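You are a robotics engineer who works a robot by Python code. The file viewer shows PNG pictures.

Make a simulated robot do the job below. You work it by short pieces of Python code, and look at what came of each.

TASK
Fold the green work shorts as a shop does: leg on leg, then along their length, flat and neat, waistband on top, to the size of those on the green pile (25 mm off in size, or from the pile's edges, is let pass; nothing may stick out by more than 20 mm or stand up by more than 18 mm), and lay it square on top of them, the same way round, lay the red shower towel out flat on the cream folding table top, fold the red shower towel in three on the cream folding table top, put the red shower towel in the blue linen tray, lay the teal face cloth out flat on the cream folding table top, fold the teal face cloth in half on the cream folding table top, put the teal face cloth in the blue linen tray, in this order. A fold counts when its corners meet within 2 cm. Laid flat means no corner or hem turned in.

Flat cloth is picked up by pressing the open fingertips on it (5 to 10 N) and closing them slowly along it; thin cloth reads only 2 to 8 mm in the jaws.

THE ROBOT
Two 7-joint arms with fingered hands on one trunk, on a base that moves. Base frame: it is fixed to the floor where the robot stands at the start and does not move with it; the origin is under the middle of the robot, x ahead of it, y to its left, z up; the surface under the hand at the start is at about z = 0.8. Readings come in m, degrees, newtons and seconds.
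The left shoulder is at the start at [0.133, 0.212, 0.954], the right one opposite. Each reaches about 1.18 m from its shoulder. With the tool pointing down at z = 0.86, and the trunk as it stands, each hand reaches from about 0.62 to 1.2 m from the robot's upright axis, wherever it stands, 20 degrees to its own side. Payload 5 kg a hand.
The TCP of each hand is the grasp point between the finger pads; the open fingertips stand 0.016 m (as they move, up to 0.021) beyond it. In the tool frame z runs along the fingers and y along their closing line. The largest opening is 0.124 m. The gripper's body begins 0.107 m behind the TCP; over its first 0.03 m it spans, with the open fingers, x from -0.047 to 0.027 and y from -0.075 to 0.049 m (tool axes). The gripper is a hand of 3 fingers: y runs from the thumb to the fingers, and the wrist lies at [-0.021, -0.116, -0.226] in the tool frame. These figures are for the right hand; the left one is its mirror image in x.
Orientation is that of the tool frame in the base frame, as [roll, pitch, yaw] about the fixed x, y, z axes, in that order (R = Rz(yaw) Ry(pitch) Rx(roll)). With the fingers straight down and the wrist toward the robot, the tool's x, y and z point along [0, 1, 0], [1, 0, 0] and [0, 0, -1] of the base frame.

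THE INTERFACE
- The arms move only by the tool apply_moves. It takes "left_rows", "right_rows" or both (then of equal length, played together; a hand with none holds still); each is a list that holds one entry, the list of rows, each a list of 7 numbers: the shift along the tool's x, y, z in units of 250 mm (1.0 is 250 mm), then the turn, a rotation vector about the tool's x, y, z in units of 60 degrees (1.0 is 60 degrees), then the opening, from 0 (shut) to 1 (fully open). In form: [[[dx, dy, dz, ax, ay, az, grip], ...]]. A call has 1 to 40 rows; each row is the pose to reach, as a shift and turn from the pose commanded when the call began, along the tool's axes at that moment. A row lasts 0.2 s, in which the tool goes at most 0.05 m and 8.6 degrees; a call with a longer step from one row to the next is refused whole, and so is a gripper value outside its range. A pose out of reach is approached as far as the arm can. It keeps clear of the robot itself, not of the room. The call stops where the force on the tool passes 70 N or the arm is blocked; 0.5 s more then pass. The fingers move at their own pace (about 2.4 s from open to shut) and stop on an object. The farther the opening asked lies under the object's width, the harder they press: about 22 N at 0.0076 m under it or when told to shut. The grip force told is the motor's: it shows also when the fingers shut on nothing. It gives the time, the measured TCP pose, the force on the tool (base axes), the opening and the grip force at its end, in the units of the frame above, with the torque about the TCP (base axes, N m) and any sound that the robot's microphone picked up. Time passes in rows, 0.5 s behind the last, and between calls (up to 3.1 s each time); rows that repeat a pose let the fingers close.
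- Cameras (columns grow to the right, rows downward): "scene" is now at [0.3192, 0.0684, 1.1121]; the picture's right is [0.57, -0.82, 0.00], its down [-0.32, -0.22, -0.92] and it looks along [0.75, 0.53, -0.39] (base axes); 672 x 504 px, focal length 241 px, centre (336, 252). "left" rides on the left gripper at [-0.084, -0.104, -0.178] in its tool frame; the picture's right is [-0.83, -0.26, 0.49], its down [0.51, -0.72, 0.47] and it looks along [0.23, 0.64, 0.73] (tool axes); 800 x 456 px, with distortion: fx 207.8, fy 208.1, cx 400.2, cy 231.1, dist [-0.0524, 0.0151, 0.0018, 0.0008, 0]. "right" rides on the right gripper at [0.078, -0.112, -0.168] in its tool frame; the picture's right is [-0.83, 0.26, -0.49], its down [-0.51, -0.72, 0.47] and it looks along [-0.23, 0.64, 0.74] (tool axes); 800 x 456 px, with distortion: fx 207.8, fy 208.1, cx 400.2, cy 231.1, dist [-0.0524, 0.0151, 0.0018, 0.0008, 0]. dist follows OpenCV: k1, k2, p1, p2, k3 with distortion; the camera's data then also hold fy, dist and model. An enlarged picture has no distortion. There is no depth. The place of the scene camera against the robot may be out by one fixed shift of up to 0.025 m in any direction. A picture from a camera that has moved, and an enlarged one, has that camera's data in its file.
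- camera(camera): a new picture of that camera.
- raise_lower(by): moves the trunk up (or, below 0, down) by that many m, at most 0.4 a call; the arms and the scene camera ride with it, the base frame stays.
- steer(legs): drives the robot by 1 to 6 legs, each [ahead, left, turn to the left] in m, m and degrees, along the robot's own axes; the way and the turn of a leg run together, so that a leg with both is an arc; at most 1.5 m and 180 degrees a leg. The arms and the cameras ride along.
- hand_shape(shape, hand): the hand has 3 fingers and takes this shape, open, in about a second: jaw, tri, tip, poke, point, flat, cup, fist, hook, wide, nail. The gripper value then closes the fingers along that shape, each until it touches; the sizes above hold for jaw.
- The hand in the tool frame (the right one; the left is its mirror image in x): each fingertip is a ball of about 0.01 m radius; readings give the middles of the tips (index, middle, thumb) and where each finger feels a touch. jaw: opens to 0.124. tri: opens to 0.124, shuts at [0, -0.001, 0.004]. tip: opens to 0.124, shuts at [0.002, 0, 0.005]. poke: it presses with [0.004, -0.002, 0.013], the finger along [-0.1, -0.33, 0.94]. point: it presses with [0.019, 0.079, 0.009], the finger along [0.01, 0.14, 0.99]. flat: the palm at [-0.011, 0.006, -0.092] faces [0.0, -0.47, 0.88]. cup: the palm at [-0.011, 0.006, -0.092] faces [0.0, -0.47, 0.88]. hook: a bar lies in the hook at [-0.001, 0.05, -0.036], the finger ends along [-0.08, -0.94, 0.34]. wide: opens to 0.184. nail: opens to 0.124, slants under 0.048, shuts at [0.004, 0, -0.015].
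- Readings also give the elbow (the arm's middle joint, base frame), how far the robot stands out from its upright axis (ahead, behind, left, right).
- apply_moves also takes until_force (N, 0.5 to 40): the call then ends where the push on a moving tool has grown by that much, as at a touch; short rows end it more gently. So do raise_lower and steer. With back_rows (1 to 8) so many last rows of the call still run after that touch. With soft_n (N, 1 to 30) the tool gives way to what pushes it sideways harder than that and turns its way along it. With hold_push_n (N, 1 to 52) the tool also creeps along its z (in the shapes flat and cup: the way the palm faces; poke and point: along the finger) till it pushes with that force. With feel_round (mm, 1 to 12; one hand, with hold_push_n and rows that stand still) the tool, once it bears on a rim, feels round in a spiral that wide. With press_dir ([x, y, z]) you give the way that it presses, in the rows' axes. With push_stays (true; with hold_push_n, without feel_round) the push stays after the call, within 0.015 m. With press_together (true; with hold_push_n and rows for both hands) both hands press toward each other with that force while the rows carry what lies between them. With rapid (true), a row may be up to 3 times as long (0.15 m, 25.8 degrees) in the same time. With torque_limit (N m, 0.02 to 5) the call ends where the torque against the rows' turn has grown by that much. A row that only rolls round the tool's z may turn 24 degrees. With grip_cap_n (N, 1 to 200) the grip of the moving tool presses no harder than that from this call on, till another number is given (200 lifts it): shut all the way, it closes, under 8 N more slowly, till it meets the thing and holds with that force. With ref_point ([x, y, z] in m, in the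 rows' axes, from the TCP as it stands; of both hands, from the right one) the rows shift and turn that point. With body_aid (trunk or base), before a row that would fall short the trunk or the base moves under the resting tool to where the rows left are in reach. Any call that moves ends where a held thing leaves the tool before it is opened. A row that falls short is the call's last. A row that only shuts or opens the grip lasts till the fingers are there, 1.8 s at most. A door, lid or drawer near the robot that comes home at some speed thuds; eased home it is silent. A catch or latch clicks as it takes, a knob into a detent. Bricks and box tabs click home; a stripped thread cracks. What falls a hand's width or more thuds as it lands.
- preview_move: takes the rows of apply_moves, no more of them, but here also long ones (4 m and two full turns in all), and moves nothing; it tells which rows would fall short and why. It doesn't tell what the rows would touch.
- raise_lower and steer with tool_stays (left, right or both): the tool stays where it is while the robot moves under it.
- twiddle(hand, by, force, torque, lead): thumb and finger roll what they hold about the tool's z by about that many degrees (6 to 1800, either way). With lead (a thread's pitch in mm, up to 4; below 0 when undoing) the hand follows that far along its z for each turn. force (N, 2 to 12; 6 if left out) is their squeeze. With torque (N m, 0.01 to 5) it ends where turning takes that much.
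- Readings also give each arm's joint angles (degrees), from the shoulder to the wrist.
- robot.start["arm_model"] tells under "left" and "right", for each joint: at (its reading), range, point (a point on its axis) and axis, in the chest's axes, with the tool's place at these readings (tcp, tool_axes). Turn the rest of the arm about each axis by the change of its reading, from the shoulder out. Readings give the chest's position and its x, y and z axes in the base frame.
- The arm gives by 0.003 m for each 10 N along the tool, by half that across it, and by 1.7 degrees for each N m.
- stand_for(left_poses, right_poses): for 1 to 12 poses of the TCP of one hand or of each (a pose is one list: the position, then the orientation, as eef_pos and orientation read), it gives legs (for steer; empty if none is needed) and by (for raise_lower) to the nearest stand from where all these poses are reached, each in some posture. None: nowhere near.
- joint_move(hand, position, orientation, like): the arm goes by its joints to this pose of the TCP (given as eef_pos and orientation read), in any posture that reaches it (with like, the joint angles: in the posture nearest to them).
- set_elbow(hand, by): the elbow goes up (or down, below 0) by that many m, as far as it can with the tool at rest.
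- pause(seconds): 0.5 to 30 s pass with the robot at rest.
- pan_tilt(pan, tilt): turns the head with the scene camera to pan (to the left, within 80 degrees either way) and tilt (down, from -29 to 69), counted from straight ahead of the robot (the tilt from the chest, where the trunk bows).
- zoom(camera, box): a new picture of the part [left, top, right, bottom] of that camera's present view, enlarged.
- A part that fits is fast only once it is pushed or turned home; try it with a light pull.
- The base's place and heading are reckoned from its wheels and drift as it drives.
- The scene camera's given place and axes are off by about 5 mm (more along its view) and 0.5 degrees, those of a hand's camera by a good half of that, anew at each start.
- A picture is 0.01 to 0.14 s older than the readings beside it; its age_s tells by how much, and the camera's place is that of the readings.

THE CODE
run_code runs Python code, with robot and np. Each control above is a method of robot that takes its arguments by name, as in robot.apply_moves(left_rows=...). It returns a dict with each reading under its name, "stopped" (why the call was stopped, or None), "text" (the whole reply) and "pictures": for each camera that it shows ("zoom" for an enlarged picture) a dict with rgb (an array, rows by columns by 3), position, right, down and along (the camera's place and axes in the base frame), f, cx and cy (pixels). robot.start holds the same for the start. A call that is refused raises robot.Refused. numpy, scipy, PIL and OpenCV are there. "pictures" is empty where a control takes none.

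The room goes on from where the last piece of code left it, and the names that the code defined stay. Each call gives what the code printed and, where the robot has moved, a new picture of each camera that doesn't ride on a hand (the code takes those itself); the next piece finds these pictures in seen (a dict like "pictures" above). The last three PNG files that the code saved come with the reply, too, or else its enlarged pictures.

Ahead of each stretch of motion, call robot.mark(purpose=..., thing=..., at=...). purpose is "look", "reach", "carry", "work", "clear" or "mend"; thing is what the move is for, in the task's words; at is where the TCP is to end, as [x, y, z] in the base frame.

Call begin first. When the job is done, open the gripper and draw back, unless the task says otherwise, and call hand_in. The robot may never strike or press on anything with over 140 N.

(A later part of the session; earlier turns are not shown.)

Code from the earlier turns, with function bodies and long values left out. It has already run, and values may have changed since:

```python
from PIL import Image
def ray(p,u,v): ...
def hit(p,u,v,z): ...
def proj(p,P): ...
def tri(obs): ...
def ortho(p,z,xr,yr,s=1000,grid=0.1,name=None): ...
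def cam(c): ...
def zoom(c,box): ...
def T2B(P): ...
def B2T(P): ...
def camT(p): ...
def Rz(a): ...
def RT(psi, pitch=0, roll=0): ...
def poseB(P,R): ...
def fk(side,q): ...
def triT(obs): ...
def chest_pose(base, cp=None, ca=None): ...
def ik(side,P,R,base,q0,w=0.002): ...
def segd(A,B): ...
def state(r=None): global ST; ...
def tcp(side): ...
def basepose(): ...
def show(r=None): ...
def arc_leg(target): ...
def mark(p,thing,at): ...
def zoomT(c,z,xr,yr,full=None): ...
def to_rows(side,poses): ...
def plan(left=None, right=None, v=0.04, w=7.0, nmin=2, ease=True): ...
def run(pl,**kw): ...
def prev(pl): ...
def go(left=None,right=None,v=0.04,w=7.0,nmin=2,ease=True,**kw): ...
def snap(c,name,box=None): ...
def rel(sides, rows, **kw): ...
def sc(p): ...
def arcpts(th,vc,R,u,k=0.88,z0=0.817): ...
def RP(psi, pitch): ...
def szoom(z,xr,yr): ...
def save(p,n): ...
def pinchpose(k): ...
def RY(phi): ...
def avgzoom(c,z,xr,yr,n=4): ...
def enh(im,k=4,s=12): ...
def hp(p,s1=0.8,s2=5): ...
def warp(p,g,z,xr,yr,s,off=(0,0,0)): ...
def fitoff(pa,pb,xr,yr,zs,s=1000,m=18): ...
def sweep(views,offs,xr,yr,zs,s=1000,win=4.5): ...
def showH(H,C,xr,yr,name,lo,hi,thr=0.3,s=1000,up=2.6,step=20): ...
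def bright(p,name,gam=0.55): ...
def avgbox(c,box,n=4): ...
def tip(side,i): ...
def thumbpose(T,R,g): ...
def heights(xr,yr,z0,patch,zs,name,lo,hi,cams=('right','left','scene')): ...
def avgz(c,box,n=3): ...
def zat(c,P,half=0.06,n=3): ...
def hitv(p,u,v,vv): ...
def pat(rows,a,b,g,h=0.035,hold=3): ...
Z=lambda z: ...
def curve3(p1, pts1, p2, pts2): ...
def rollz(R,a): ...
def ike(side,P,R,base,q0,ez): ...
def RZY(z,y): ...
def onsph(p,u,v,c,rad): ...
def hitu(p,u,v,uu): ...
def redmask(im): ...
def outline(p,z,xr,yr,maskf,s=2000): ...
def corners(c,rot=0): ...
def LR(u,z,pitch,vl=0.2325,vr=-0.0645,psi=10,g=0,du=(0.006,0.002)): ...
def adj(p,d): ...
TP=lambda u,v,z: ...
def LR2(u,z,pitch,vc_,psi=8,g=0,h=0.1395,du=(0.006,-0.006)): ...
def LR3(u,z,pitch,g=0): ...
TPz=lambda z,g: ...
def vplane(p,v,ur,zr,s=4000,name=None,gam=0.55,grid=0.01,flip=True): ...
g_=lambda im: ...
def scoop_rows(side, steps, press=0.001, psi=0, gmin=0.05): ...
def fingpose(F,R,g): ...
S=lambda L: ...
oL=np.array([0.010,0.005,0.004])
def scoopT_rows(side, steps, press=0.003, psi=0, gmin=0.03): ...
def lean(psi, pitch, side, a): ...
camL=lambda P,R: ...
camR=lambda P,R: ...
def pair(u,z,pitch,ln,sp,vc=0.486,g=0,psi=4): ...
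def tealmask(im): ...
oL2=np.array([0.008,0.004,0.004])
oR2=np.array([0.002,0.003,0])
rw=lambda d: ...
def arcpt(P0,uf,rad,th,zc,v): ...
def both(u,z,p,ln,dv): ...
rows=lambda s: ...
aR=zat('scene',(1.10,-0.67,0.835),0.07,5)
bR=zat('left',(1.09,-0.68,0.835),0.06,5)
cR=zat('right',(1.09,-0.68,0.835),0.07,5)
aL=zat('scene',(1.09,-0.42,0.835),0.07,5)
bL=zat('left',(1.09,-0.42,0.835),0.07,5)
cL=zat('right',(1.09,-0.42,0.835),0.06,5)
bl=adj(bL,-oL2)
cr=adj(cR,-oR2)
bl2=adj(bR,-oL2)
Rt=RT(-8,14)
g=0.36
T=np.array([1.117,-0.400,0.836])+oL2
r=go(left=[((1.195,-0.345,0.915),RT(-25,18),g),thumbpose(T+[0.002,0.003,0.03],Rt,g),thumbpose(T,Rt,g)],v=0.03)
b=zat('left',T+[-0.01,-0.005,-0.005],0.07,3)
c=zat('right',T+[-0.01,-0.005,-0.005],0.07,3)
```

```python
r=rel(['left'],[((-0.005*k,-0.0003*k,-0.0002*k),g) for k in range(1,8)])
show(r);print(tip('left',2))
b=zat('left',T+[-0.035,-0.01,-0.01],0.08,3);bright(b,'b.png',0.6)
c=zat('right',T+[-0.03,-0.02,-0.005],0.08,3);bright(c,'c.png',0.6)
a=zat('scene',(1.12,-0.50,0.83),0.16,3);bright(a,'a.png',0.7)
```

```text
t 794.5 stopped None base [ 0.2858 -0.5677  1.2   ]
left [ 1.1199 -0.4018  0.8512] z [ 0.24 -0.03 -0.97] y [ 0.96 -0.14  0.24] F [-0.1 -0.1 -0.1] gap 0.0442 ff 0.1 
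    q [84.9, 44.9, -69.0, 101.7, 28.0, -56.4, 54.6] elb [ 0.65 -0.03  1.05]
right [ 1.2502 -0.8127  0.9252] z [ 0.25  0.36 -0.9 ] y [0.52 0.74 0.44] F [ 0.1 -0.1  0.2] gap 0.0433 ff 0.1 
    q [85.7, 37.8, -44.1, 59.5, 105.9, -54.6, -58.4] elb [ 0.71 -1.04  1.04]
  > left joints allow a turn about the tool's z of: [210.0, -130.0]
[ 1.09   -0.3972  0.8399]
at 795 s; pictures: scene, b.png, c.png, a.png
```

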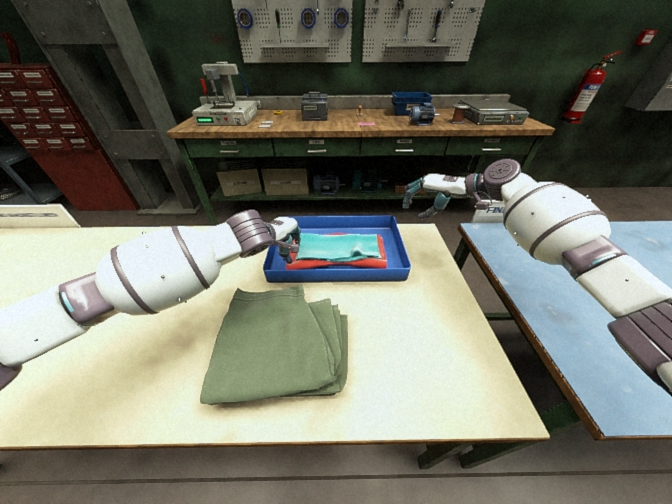

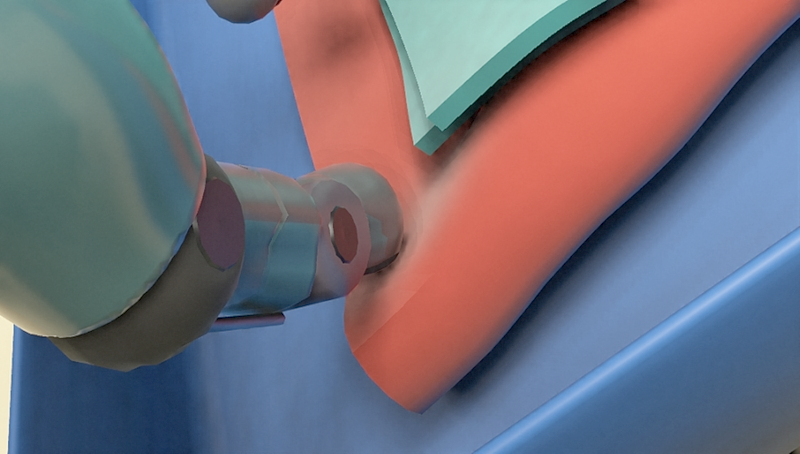

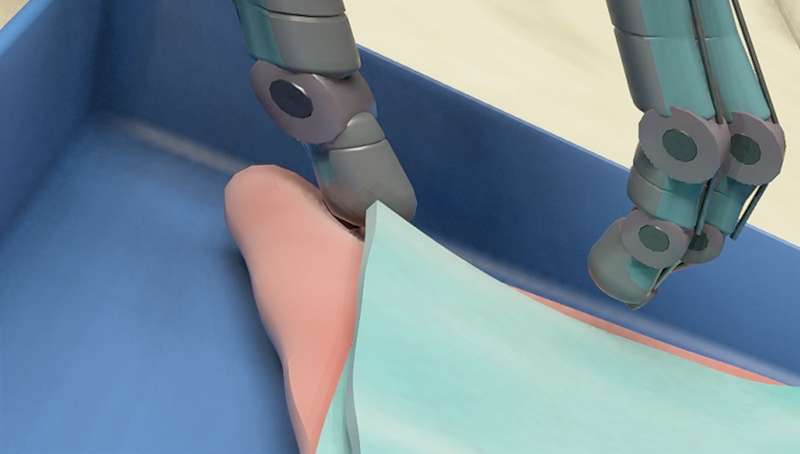

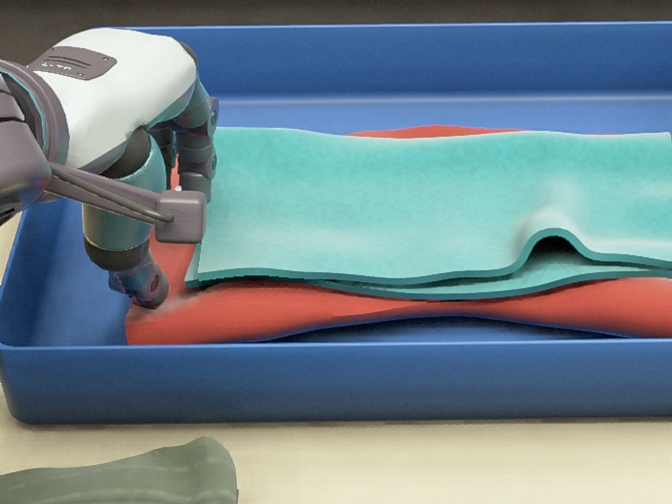

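```python
mark('clear','red shower towel',(1.24,-0.28,0.915))
P=tcp('left')[0]
r=go(left=[(P+[0.001,0.001,0.025],Rt,g),((1.17,-0.35,0.915),RT(-25,19),0.35),((1.24,-0.277,0.912),RT(-55,29),0.34)],v=0.035);show(r)
b=zat('left',(1.14,-0.395,0.825),0.17,5);bright(b,'b.png',0.5)
vplane(adj(b,-oL),-0.39,(1.02,1.29),(0.785,0.88),name='d.png',gam=0.4)
a=zat('scene',(1.15,-0.55,0.83),0.22,4);bright(a,'a.png',0.7)
```

```text
t 797.0 stopped None base [ 0.2858 -0.5677  1.2   ]
left [ 1.2399 -0.2777  0.9116] z [ 0.27 -0.4  -0.88] y [ 0.5  -0.72  0.48] F [-0.2 -0.2 -0.3] gap 0.0431 ff 0.0 
    q [88.9, 39.1, -53.1, 55.3, 120.2, -52.7, -68.3] elb [ 0.7  -0.07  1.06]
right [ 1.2504 -0.8124  0.9247] z [ 0.25  0.36 -0.9 ] y [0.52 0.74 0.44] F [ 0.1 -0.1  0. ] gap 0.0433 ff 0.1 
    q [85.8, 37.8, -44.1, 59.5, 105.8, -54.6, -58.3] elb [ 0.71 -1.04  1.04]
  > left joints allow a turn about the tool's z of: [40.0, -30.0]
at 797 s; pictures: scene, b.png, d.png, a.png
```

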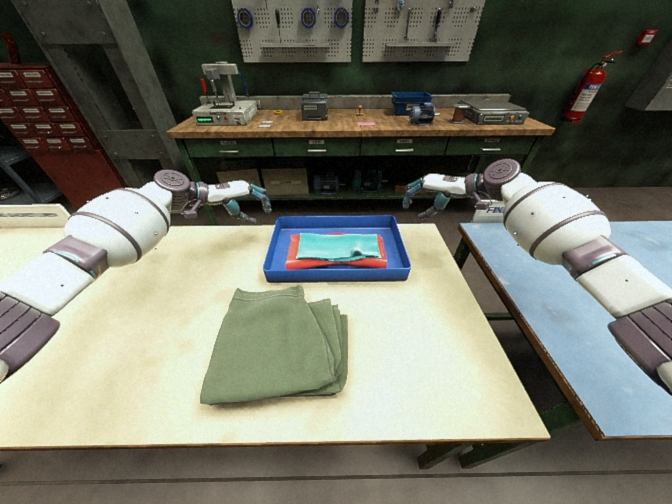

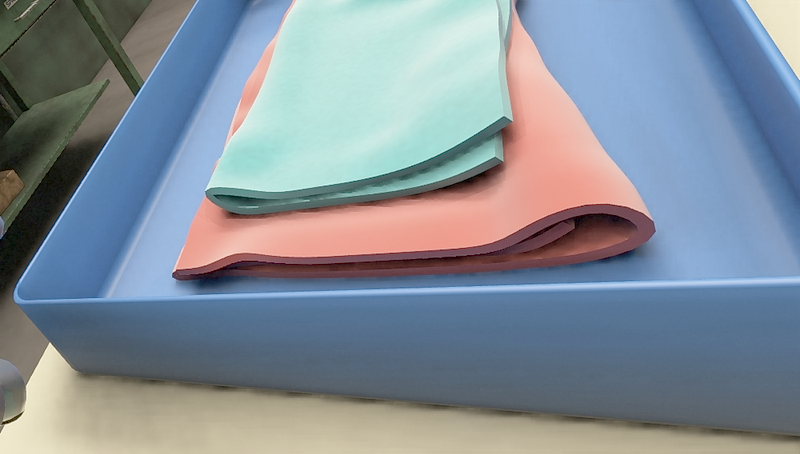

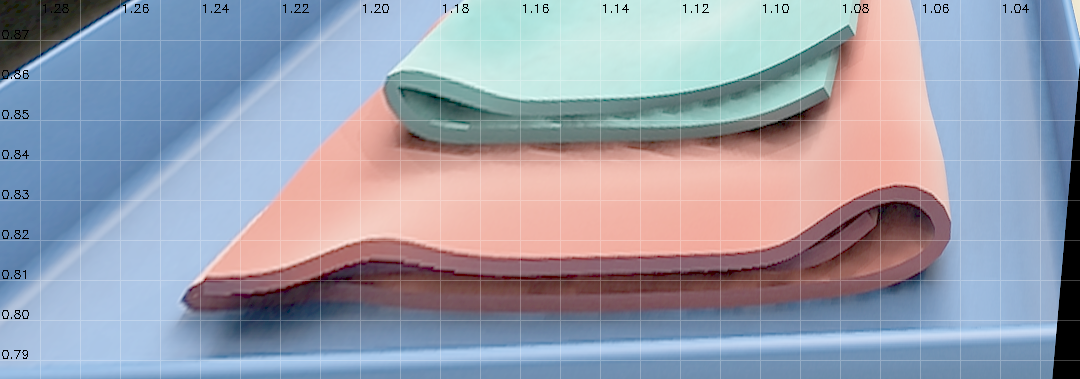

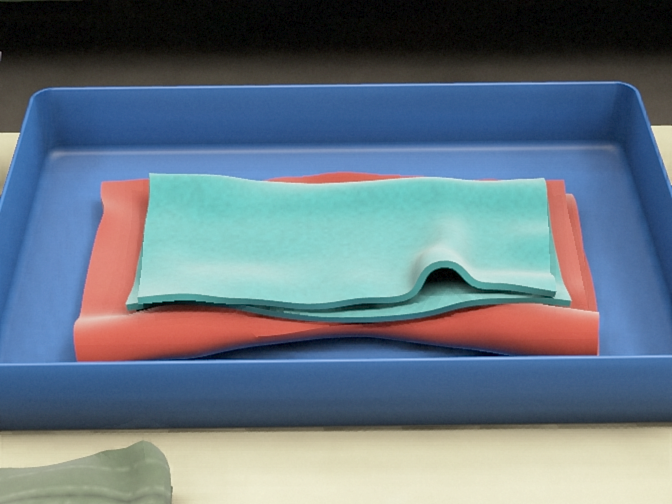

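```python
RtL=RT(-8,16);RtR=RT(8,16);g=0.36
TL=np.array([1.110,-0.447,0.8345])+oL2;TR=np.array([1.118,-0.667,0.8345])+oR2
mark('work','teal face cloth',thumbpose(TR+[0,-0.011,0],RtR,g)[0])
r=go(left=[((1.19,-0.36,0.92),RT(-28,21),g),thumbpose(TL+[0.002,0.004,0.04],RtL,g),thumbpose(TL+[0,0,0.012],RtL,g)],
     right=[((1.195,-0.745,0.92),RT(28,20),g),thumbpose(TR+[0.002,-0.004,0.04],RtR,g),thumbpose(TR+[0,0,0.012],RtR,g)],v=0.03)
dl=TL[2]-tip('left',2)[2];dr=TR[2]-tip('right',2)[2];print(dl,dr)
rw=lambda dz,du,dv:[((0,0,dz*0.5),g),((0,0,dz*0.9),g),((0,0,dz),g)]+[((du*k/4,dv*k/4,dz),g) for k in range(1,5)]
r=rel(['left','right'],{'left':rw(dl,0.003,0.009),'right':rw(dr,-0.001,-0.011)});show(r)
print(tip('left',2),tip('right',2))
a=zat('scene',(1.13,-0.55,0.83),0.2,4);bright(a,'a.png',0.7)
b=zat('left',(1.11,-0.45,0.83),0.08,3);bright(b,'b.png',0.6)
c=zat('right',(1.11,-0.66,0.83),0.08,3);bright(c,'c.png',0.6)
```

```text
-0.010446891858930996 -0.012173714477120456
t 801.5 stopped None base [ 0.2858 -0.5677  1.2   ]
left [ 1.1509 -0.4379  0.852 ] z [ 0.27 -0.03 -0.96] y [ 0.95 -0.13  0.28] F [ 0.4 -0.8  1.2] gap 0.0445 ff 0.0 
    q [85.3, 39.5, -68.5, 97.3, 24.1, -56.6, 55.6] elb [ 0.68 -0.07  1.03]
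right [ 1.1493 -0.6701  0.8463] z [ 0.27  0.04 -0.96] y [0.95 0.14 0.27] F [0.2 0.3 1.9] gap 0.0452 ff 0.0 
    q [76.6, 37.0, -56.9, 98.4, 20.9, -61.0, 49.8] elb [ 0.68 -1.04  0.98]
  > left joints allow a turn about the tool's z of: [200.0, -90.0]
  > right joints allow a turn about the tool's z of: [90.0, -210.0]
[ 1.1204 -0.4335  0.8391] [ 1.1175 -0.6728  0.834 ]
at 802 s; pictures: scene, a.png, b.png, c.png
```

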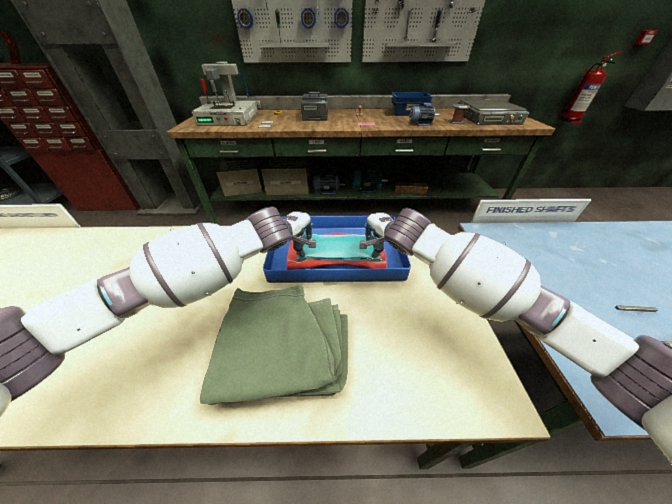

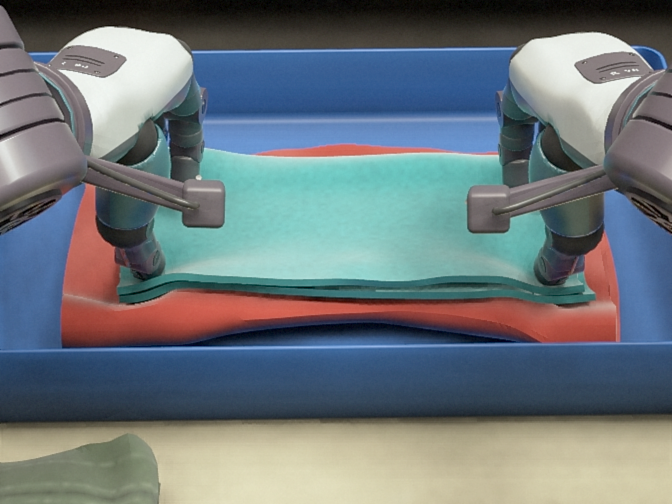

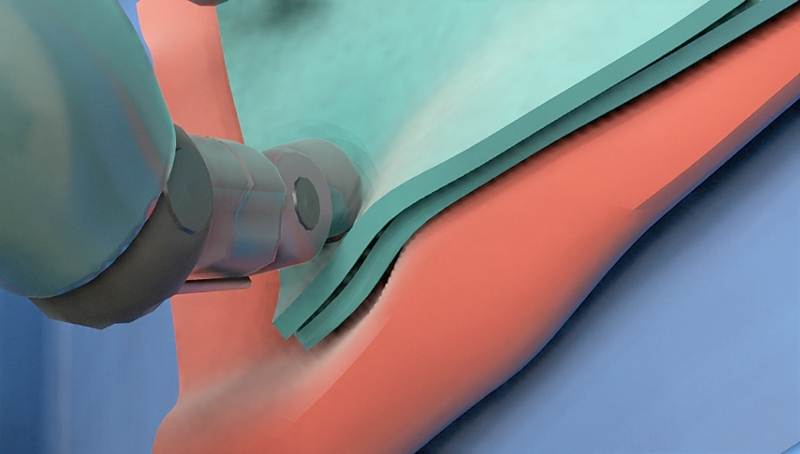

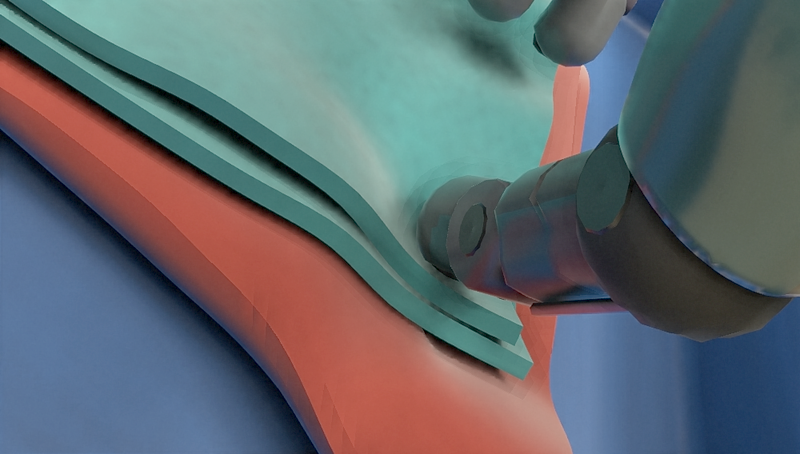

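```python
mark('clear','teal face cloth',(1.25,-0.812,0.925))
PL=tcp('left')[0];PR=tcp('right')[0]
r=go(left=[(PL+[0,0,0.012],RtL,g),(PL+[0.004,0.006,0.04],RtL,g),((1.195,-0.35,0.92),RT(-30,22),g),((1.24,-0.277,0.912),RT(-55,29),g)],
     right=[(PR+[0,0,0.012],RtR,g),(PR+[0.004,-0.006,0.04],RtR,g),((1.2,-0.75,0.925),RT(30,21),g),((1.25,-0.812,0.925),RT(55,26),g)],v=0.03);show(r)
b=zat('left',(1.14,-0.395,0.825),0.17,5);bright(b,'b.png',0.5)
c=zat('right',(1.14,-0.71,0.825),0.17,5);bright(c,'c.png',0.5)
a=zat('scene',(1.15,-0.55,0.83),0.24,4);bright(a,'a.png',0.7)
```

```text
t 804.3 stopped None base [ 0.2858 -0.5677  1.2   ]
left [ 1.2411 -0.2776  0.9114] z [ 0.28 -0.4  -0.87] y [ 0.5  -0.72  0.49] F [-0.3  0.2 -0.4] gap 0.0456 ff 0.0 
    q [89.1, 39.1, -53.6, 54.9, 121.1, -52.5, -69.1] elb [ 0.7  -0.07  1.06]
right [ 1.2496 -0.8127  0.9247] z [ 0.26  0.36 -0.89] y [0.52 0.73 0.45] F [-0.  -0.1  0.6] gap 0.0448 ff 0.1 
    q [87.5, 39.7, -49.5, 60.3, 110.7, -51.4, -59.3] elb [ 0.71 -1.06  1.06]
  > left joints allow a turn about the tool's z of: [40.0, -30.0]
  > right joints allow a turn about the tool's z of: [30.0, -50.0]
at 804 s; pictures: scene, b.png, c.png, a.png
```

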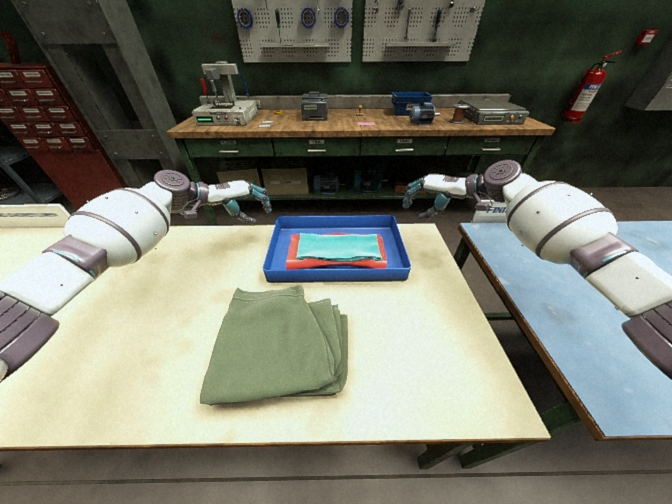

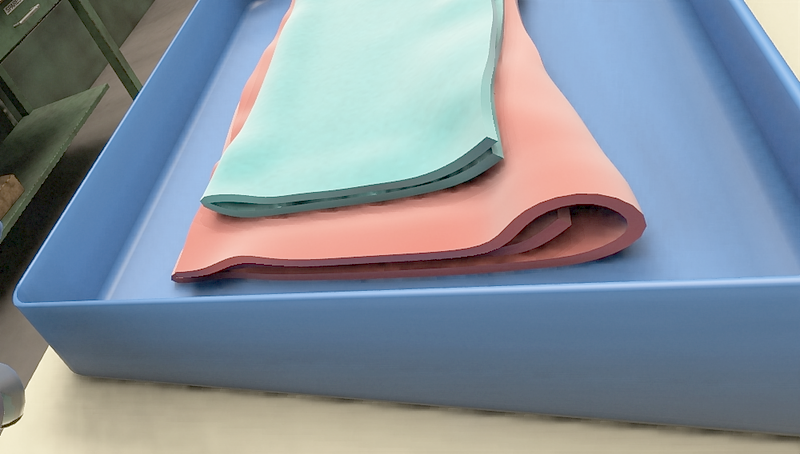

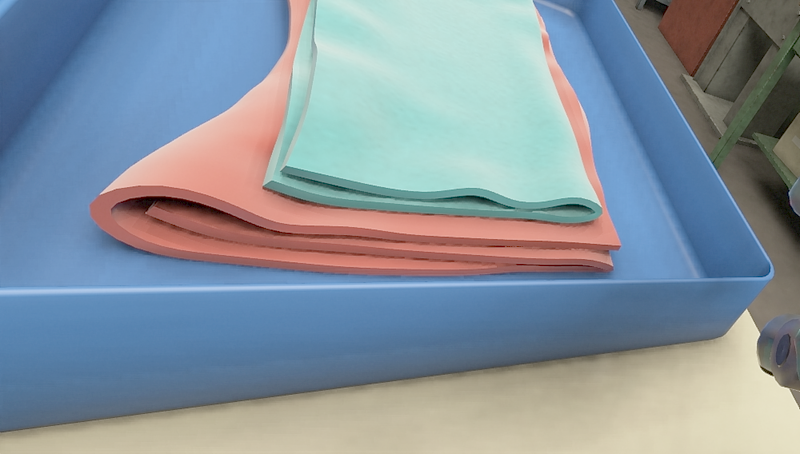

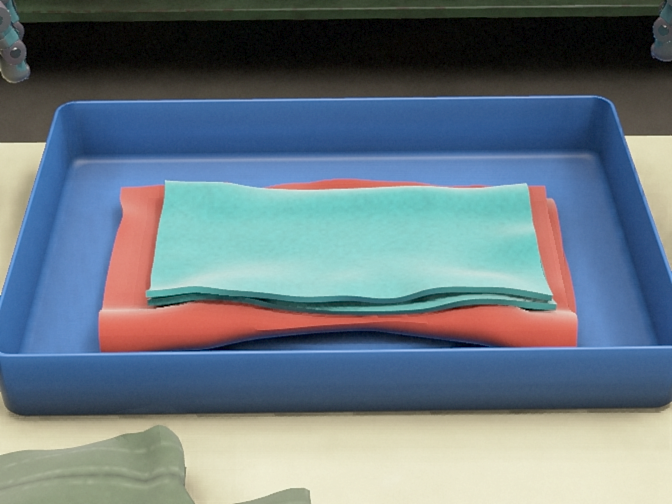

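```python
bl=adj(b,-oL2);cr=adj(c,-oR2)
print('towel L inner',hitv(bl,570,212,-0.392).round(4),'nose',hitv(bl,641,222,-0.39).round(4))
print('towel L top',tri([(a,119,187),(bl,173,274)]))
print('towel R inner',hitv(cr,147,212,-0.712).round(4),'nose',hitv(cr,96,210,-0.715).round(4))
print('towel R top',tri([(a,546,186),(cr,621,246)]),'E',tri([(a,554,199),(cr,613,266)]))
print('teal L',tri([(a,148,290),(bl,494,139)]),tri([(a,146,299),(bl,501,155)]))
print('teal R',tri([(a,551,296),(cr,281,170)]),tri([(a,556,305),(cr,263,184)]))
s=zat('scene',(0.83,-0.435,0.85),0.24,5);bright(s,'a.png',0.75)
Image.fromarray(g_(ortho(s,0.85,(0.64,1.02),(-0.64,-0.24),s=2000,grid=0.02))).save('b.png')
```

```text
towel L inner [ 1.0735 -0.392   0.8276] nose [ 1.0575 -0.39    0.8228]
towel L top (array([ 1.2342, -0.3793,  0.8194]), [0.0007, 0.0007])
towel R inner [ 1.0708 -0.712   0.8231] nose [ 1.0615 -0.715   0.8255]
towel R top (array([ 1.2408, -0.7115,  0.821 ]), [0.0007, 0.0007]) E (array([ 1.2381, -0.7185,  0.811 ]), [0.0002, 0.0002])
teal L (array([ 1.0932, -0.4239,  0.8404]), [0.0022, 0.0022]) (array([ 1.0924, -0.422 ,  0.8333]), [0.0018, 0.0018])
teal R (array([ 1.0994, -0.697 ,  0.8363]), [0.001, 0.001]) (array([ 1.0957, -0.7006,  0.8315]), [0.001, 0.001])
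at 804 s; pictures: a.png, b.png
```

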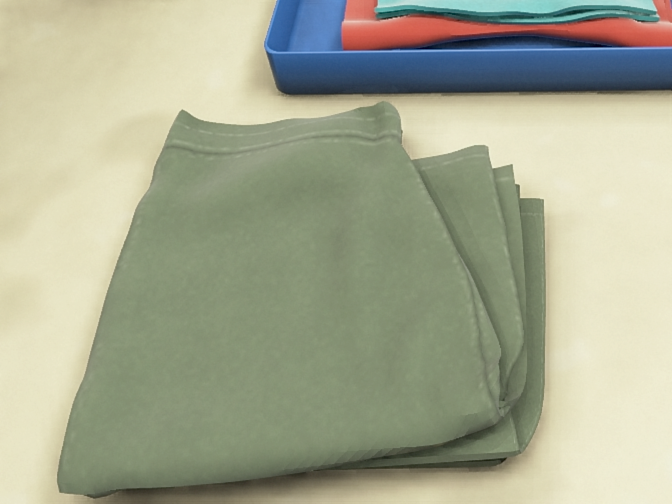

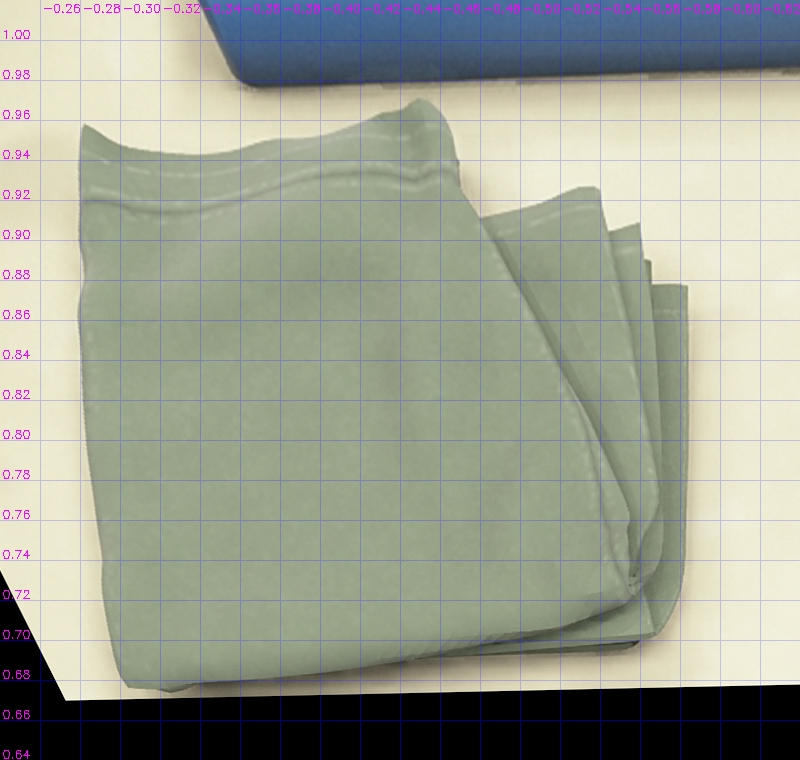

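```python
print('E left',hit(bl,172,280,0.807).round(4))
mark('clear','teal face cloth',(1.0,-0.88,1.08))
r=go(left=[((1.19,-0.265,0.985),RT(-42,24),0.65),((1.0,-0.255,1.08),RT(-15,12),1.0)],right=[((1.195,-0.835,0.995),RT(42,22),0.65),((1.0,-0.88,1.08),RT(15,12),1.0)],v=0.035);show(r)
a=zat('scene',(1.0,-0.5,0.83),0.42,3);bright(a,'a.png',0.75)
```

```text
E left [ 1.2443 -0.386   0.807 ]
t 807.3 stopped None base [ 0.2858 -0.5677  1.2   ]
left [ 0.9998 -0.2541  1.0803] z [ 0.2  -0.05 -0.98] y [ 0.94 -0.26  0.21] F [-0.1 -0.1  0.2] gap 0.1213 ff 0.1 
    q [105.4, 71.9, -69.8, 119.1, 64.0, -57.4, 36.0] elb [0.52 0.09 1.21]
right [ 0.9997 -0.8801  1.0814] z [ 0.2   0.05 -0.98] y [0.95 0.25 0.2 ] F [ 0.1 -0.5  0.3] gap 0.1182 ff 0.1 
    q [96.2, 74.3, -59.2, 120.5, 63.4, -60.0, 35.6] elb [ 0.52 -1.23  1.19]
  > left joints allow a turn about the tool's z of: [200.0, -130.0]
  > right joints allow a turn about the tool's z of: [130.0, -200.0]
at 807 s; pictures: scene, a.png
```

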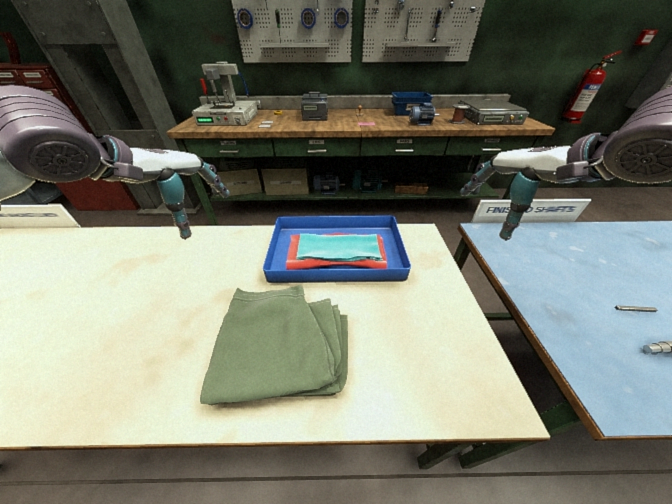

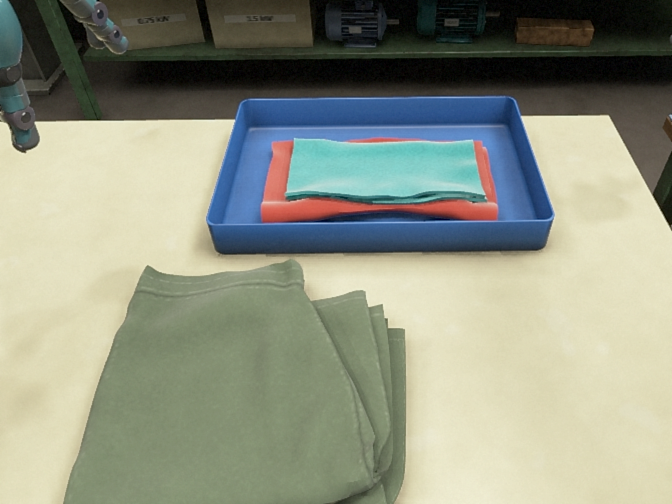

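Request:
hand_in()

```text
Handed in.
```

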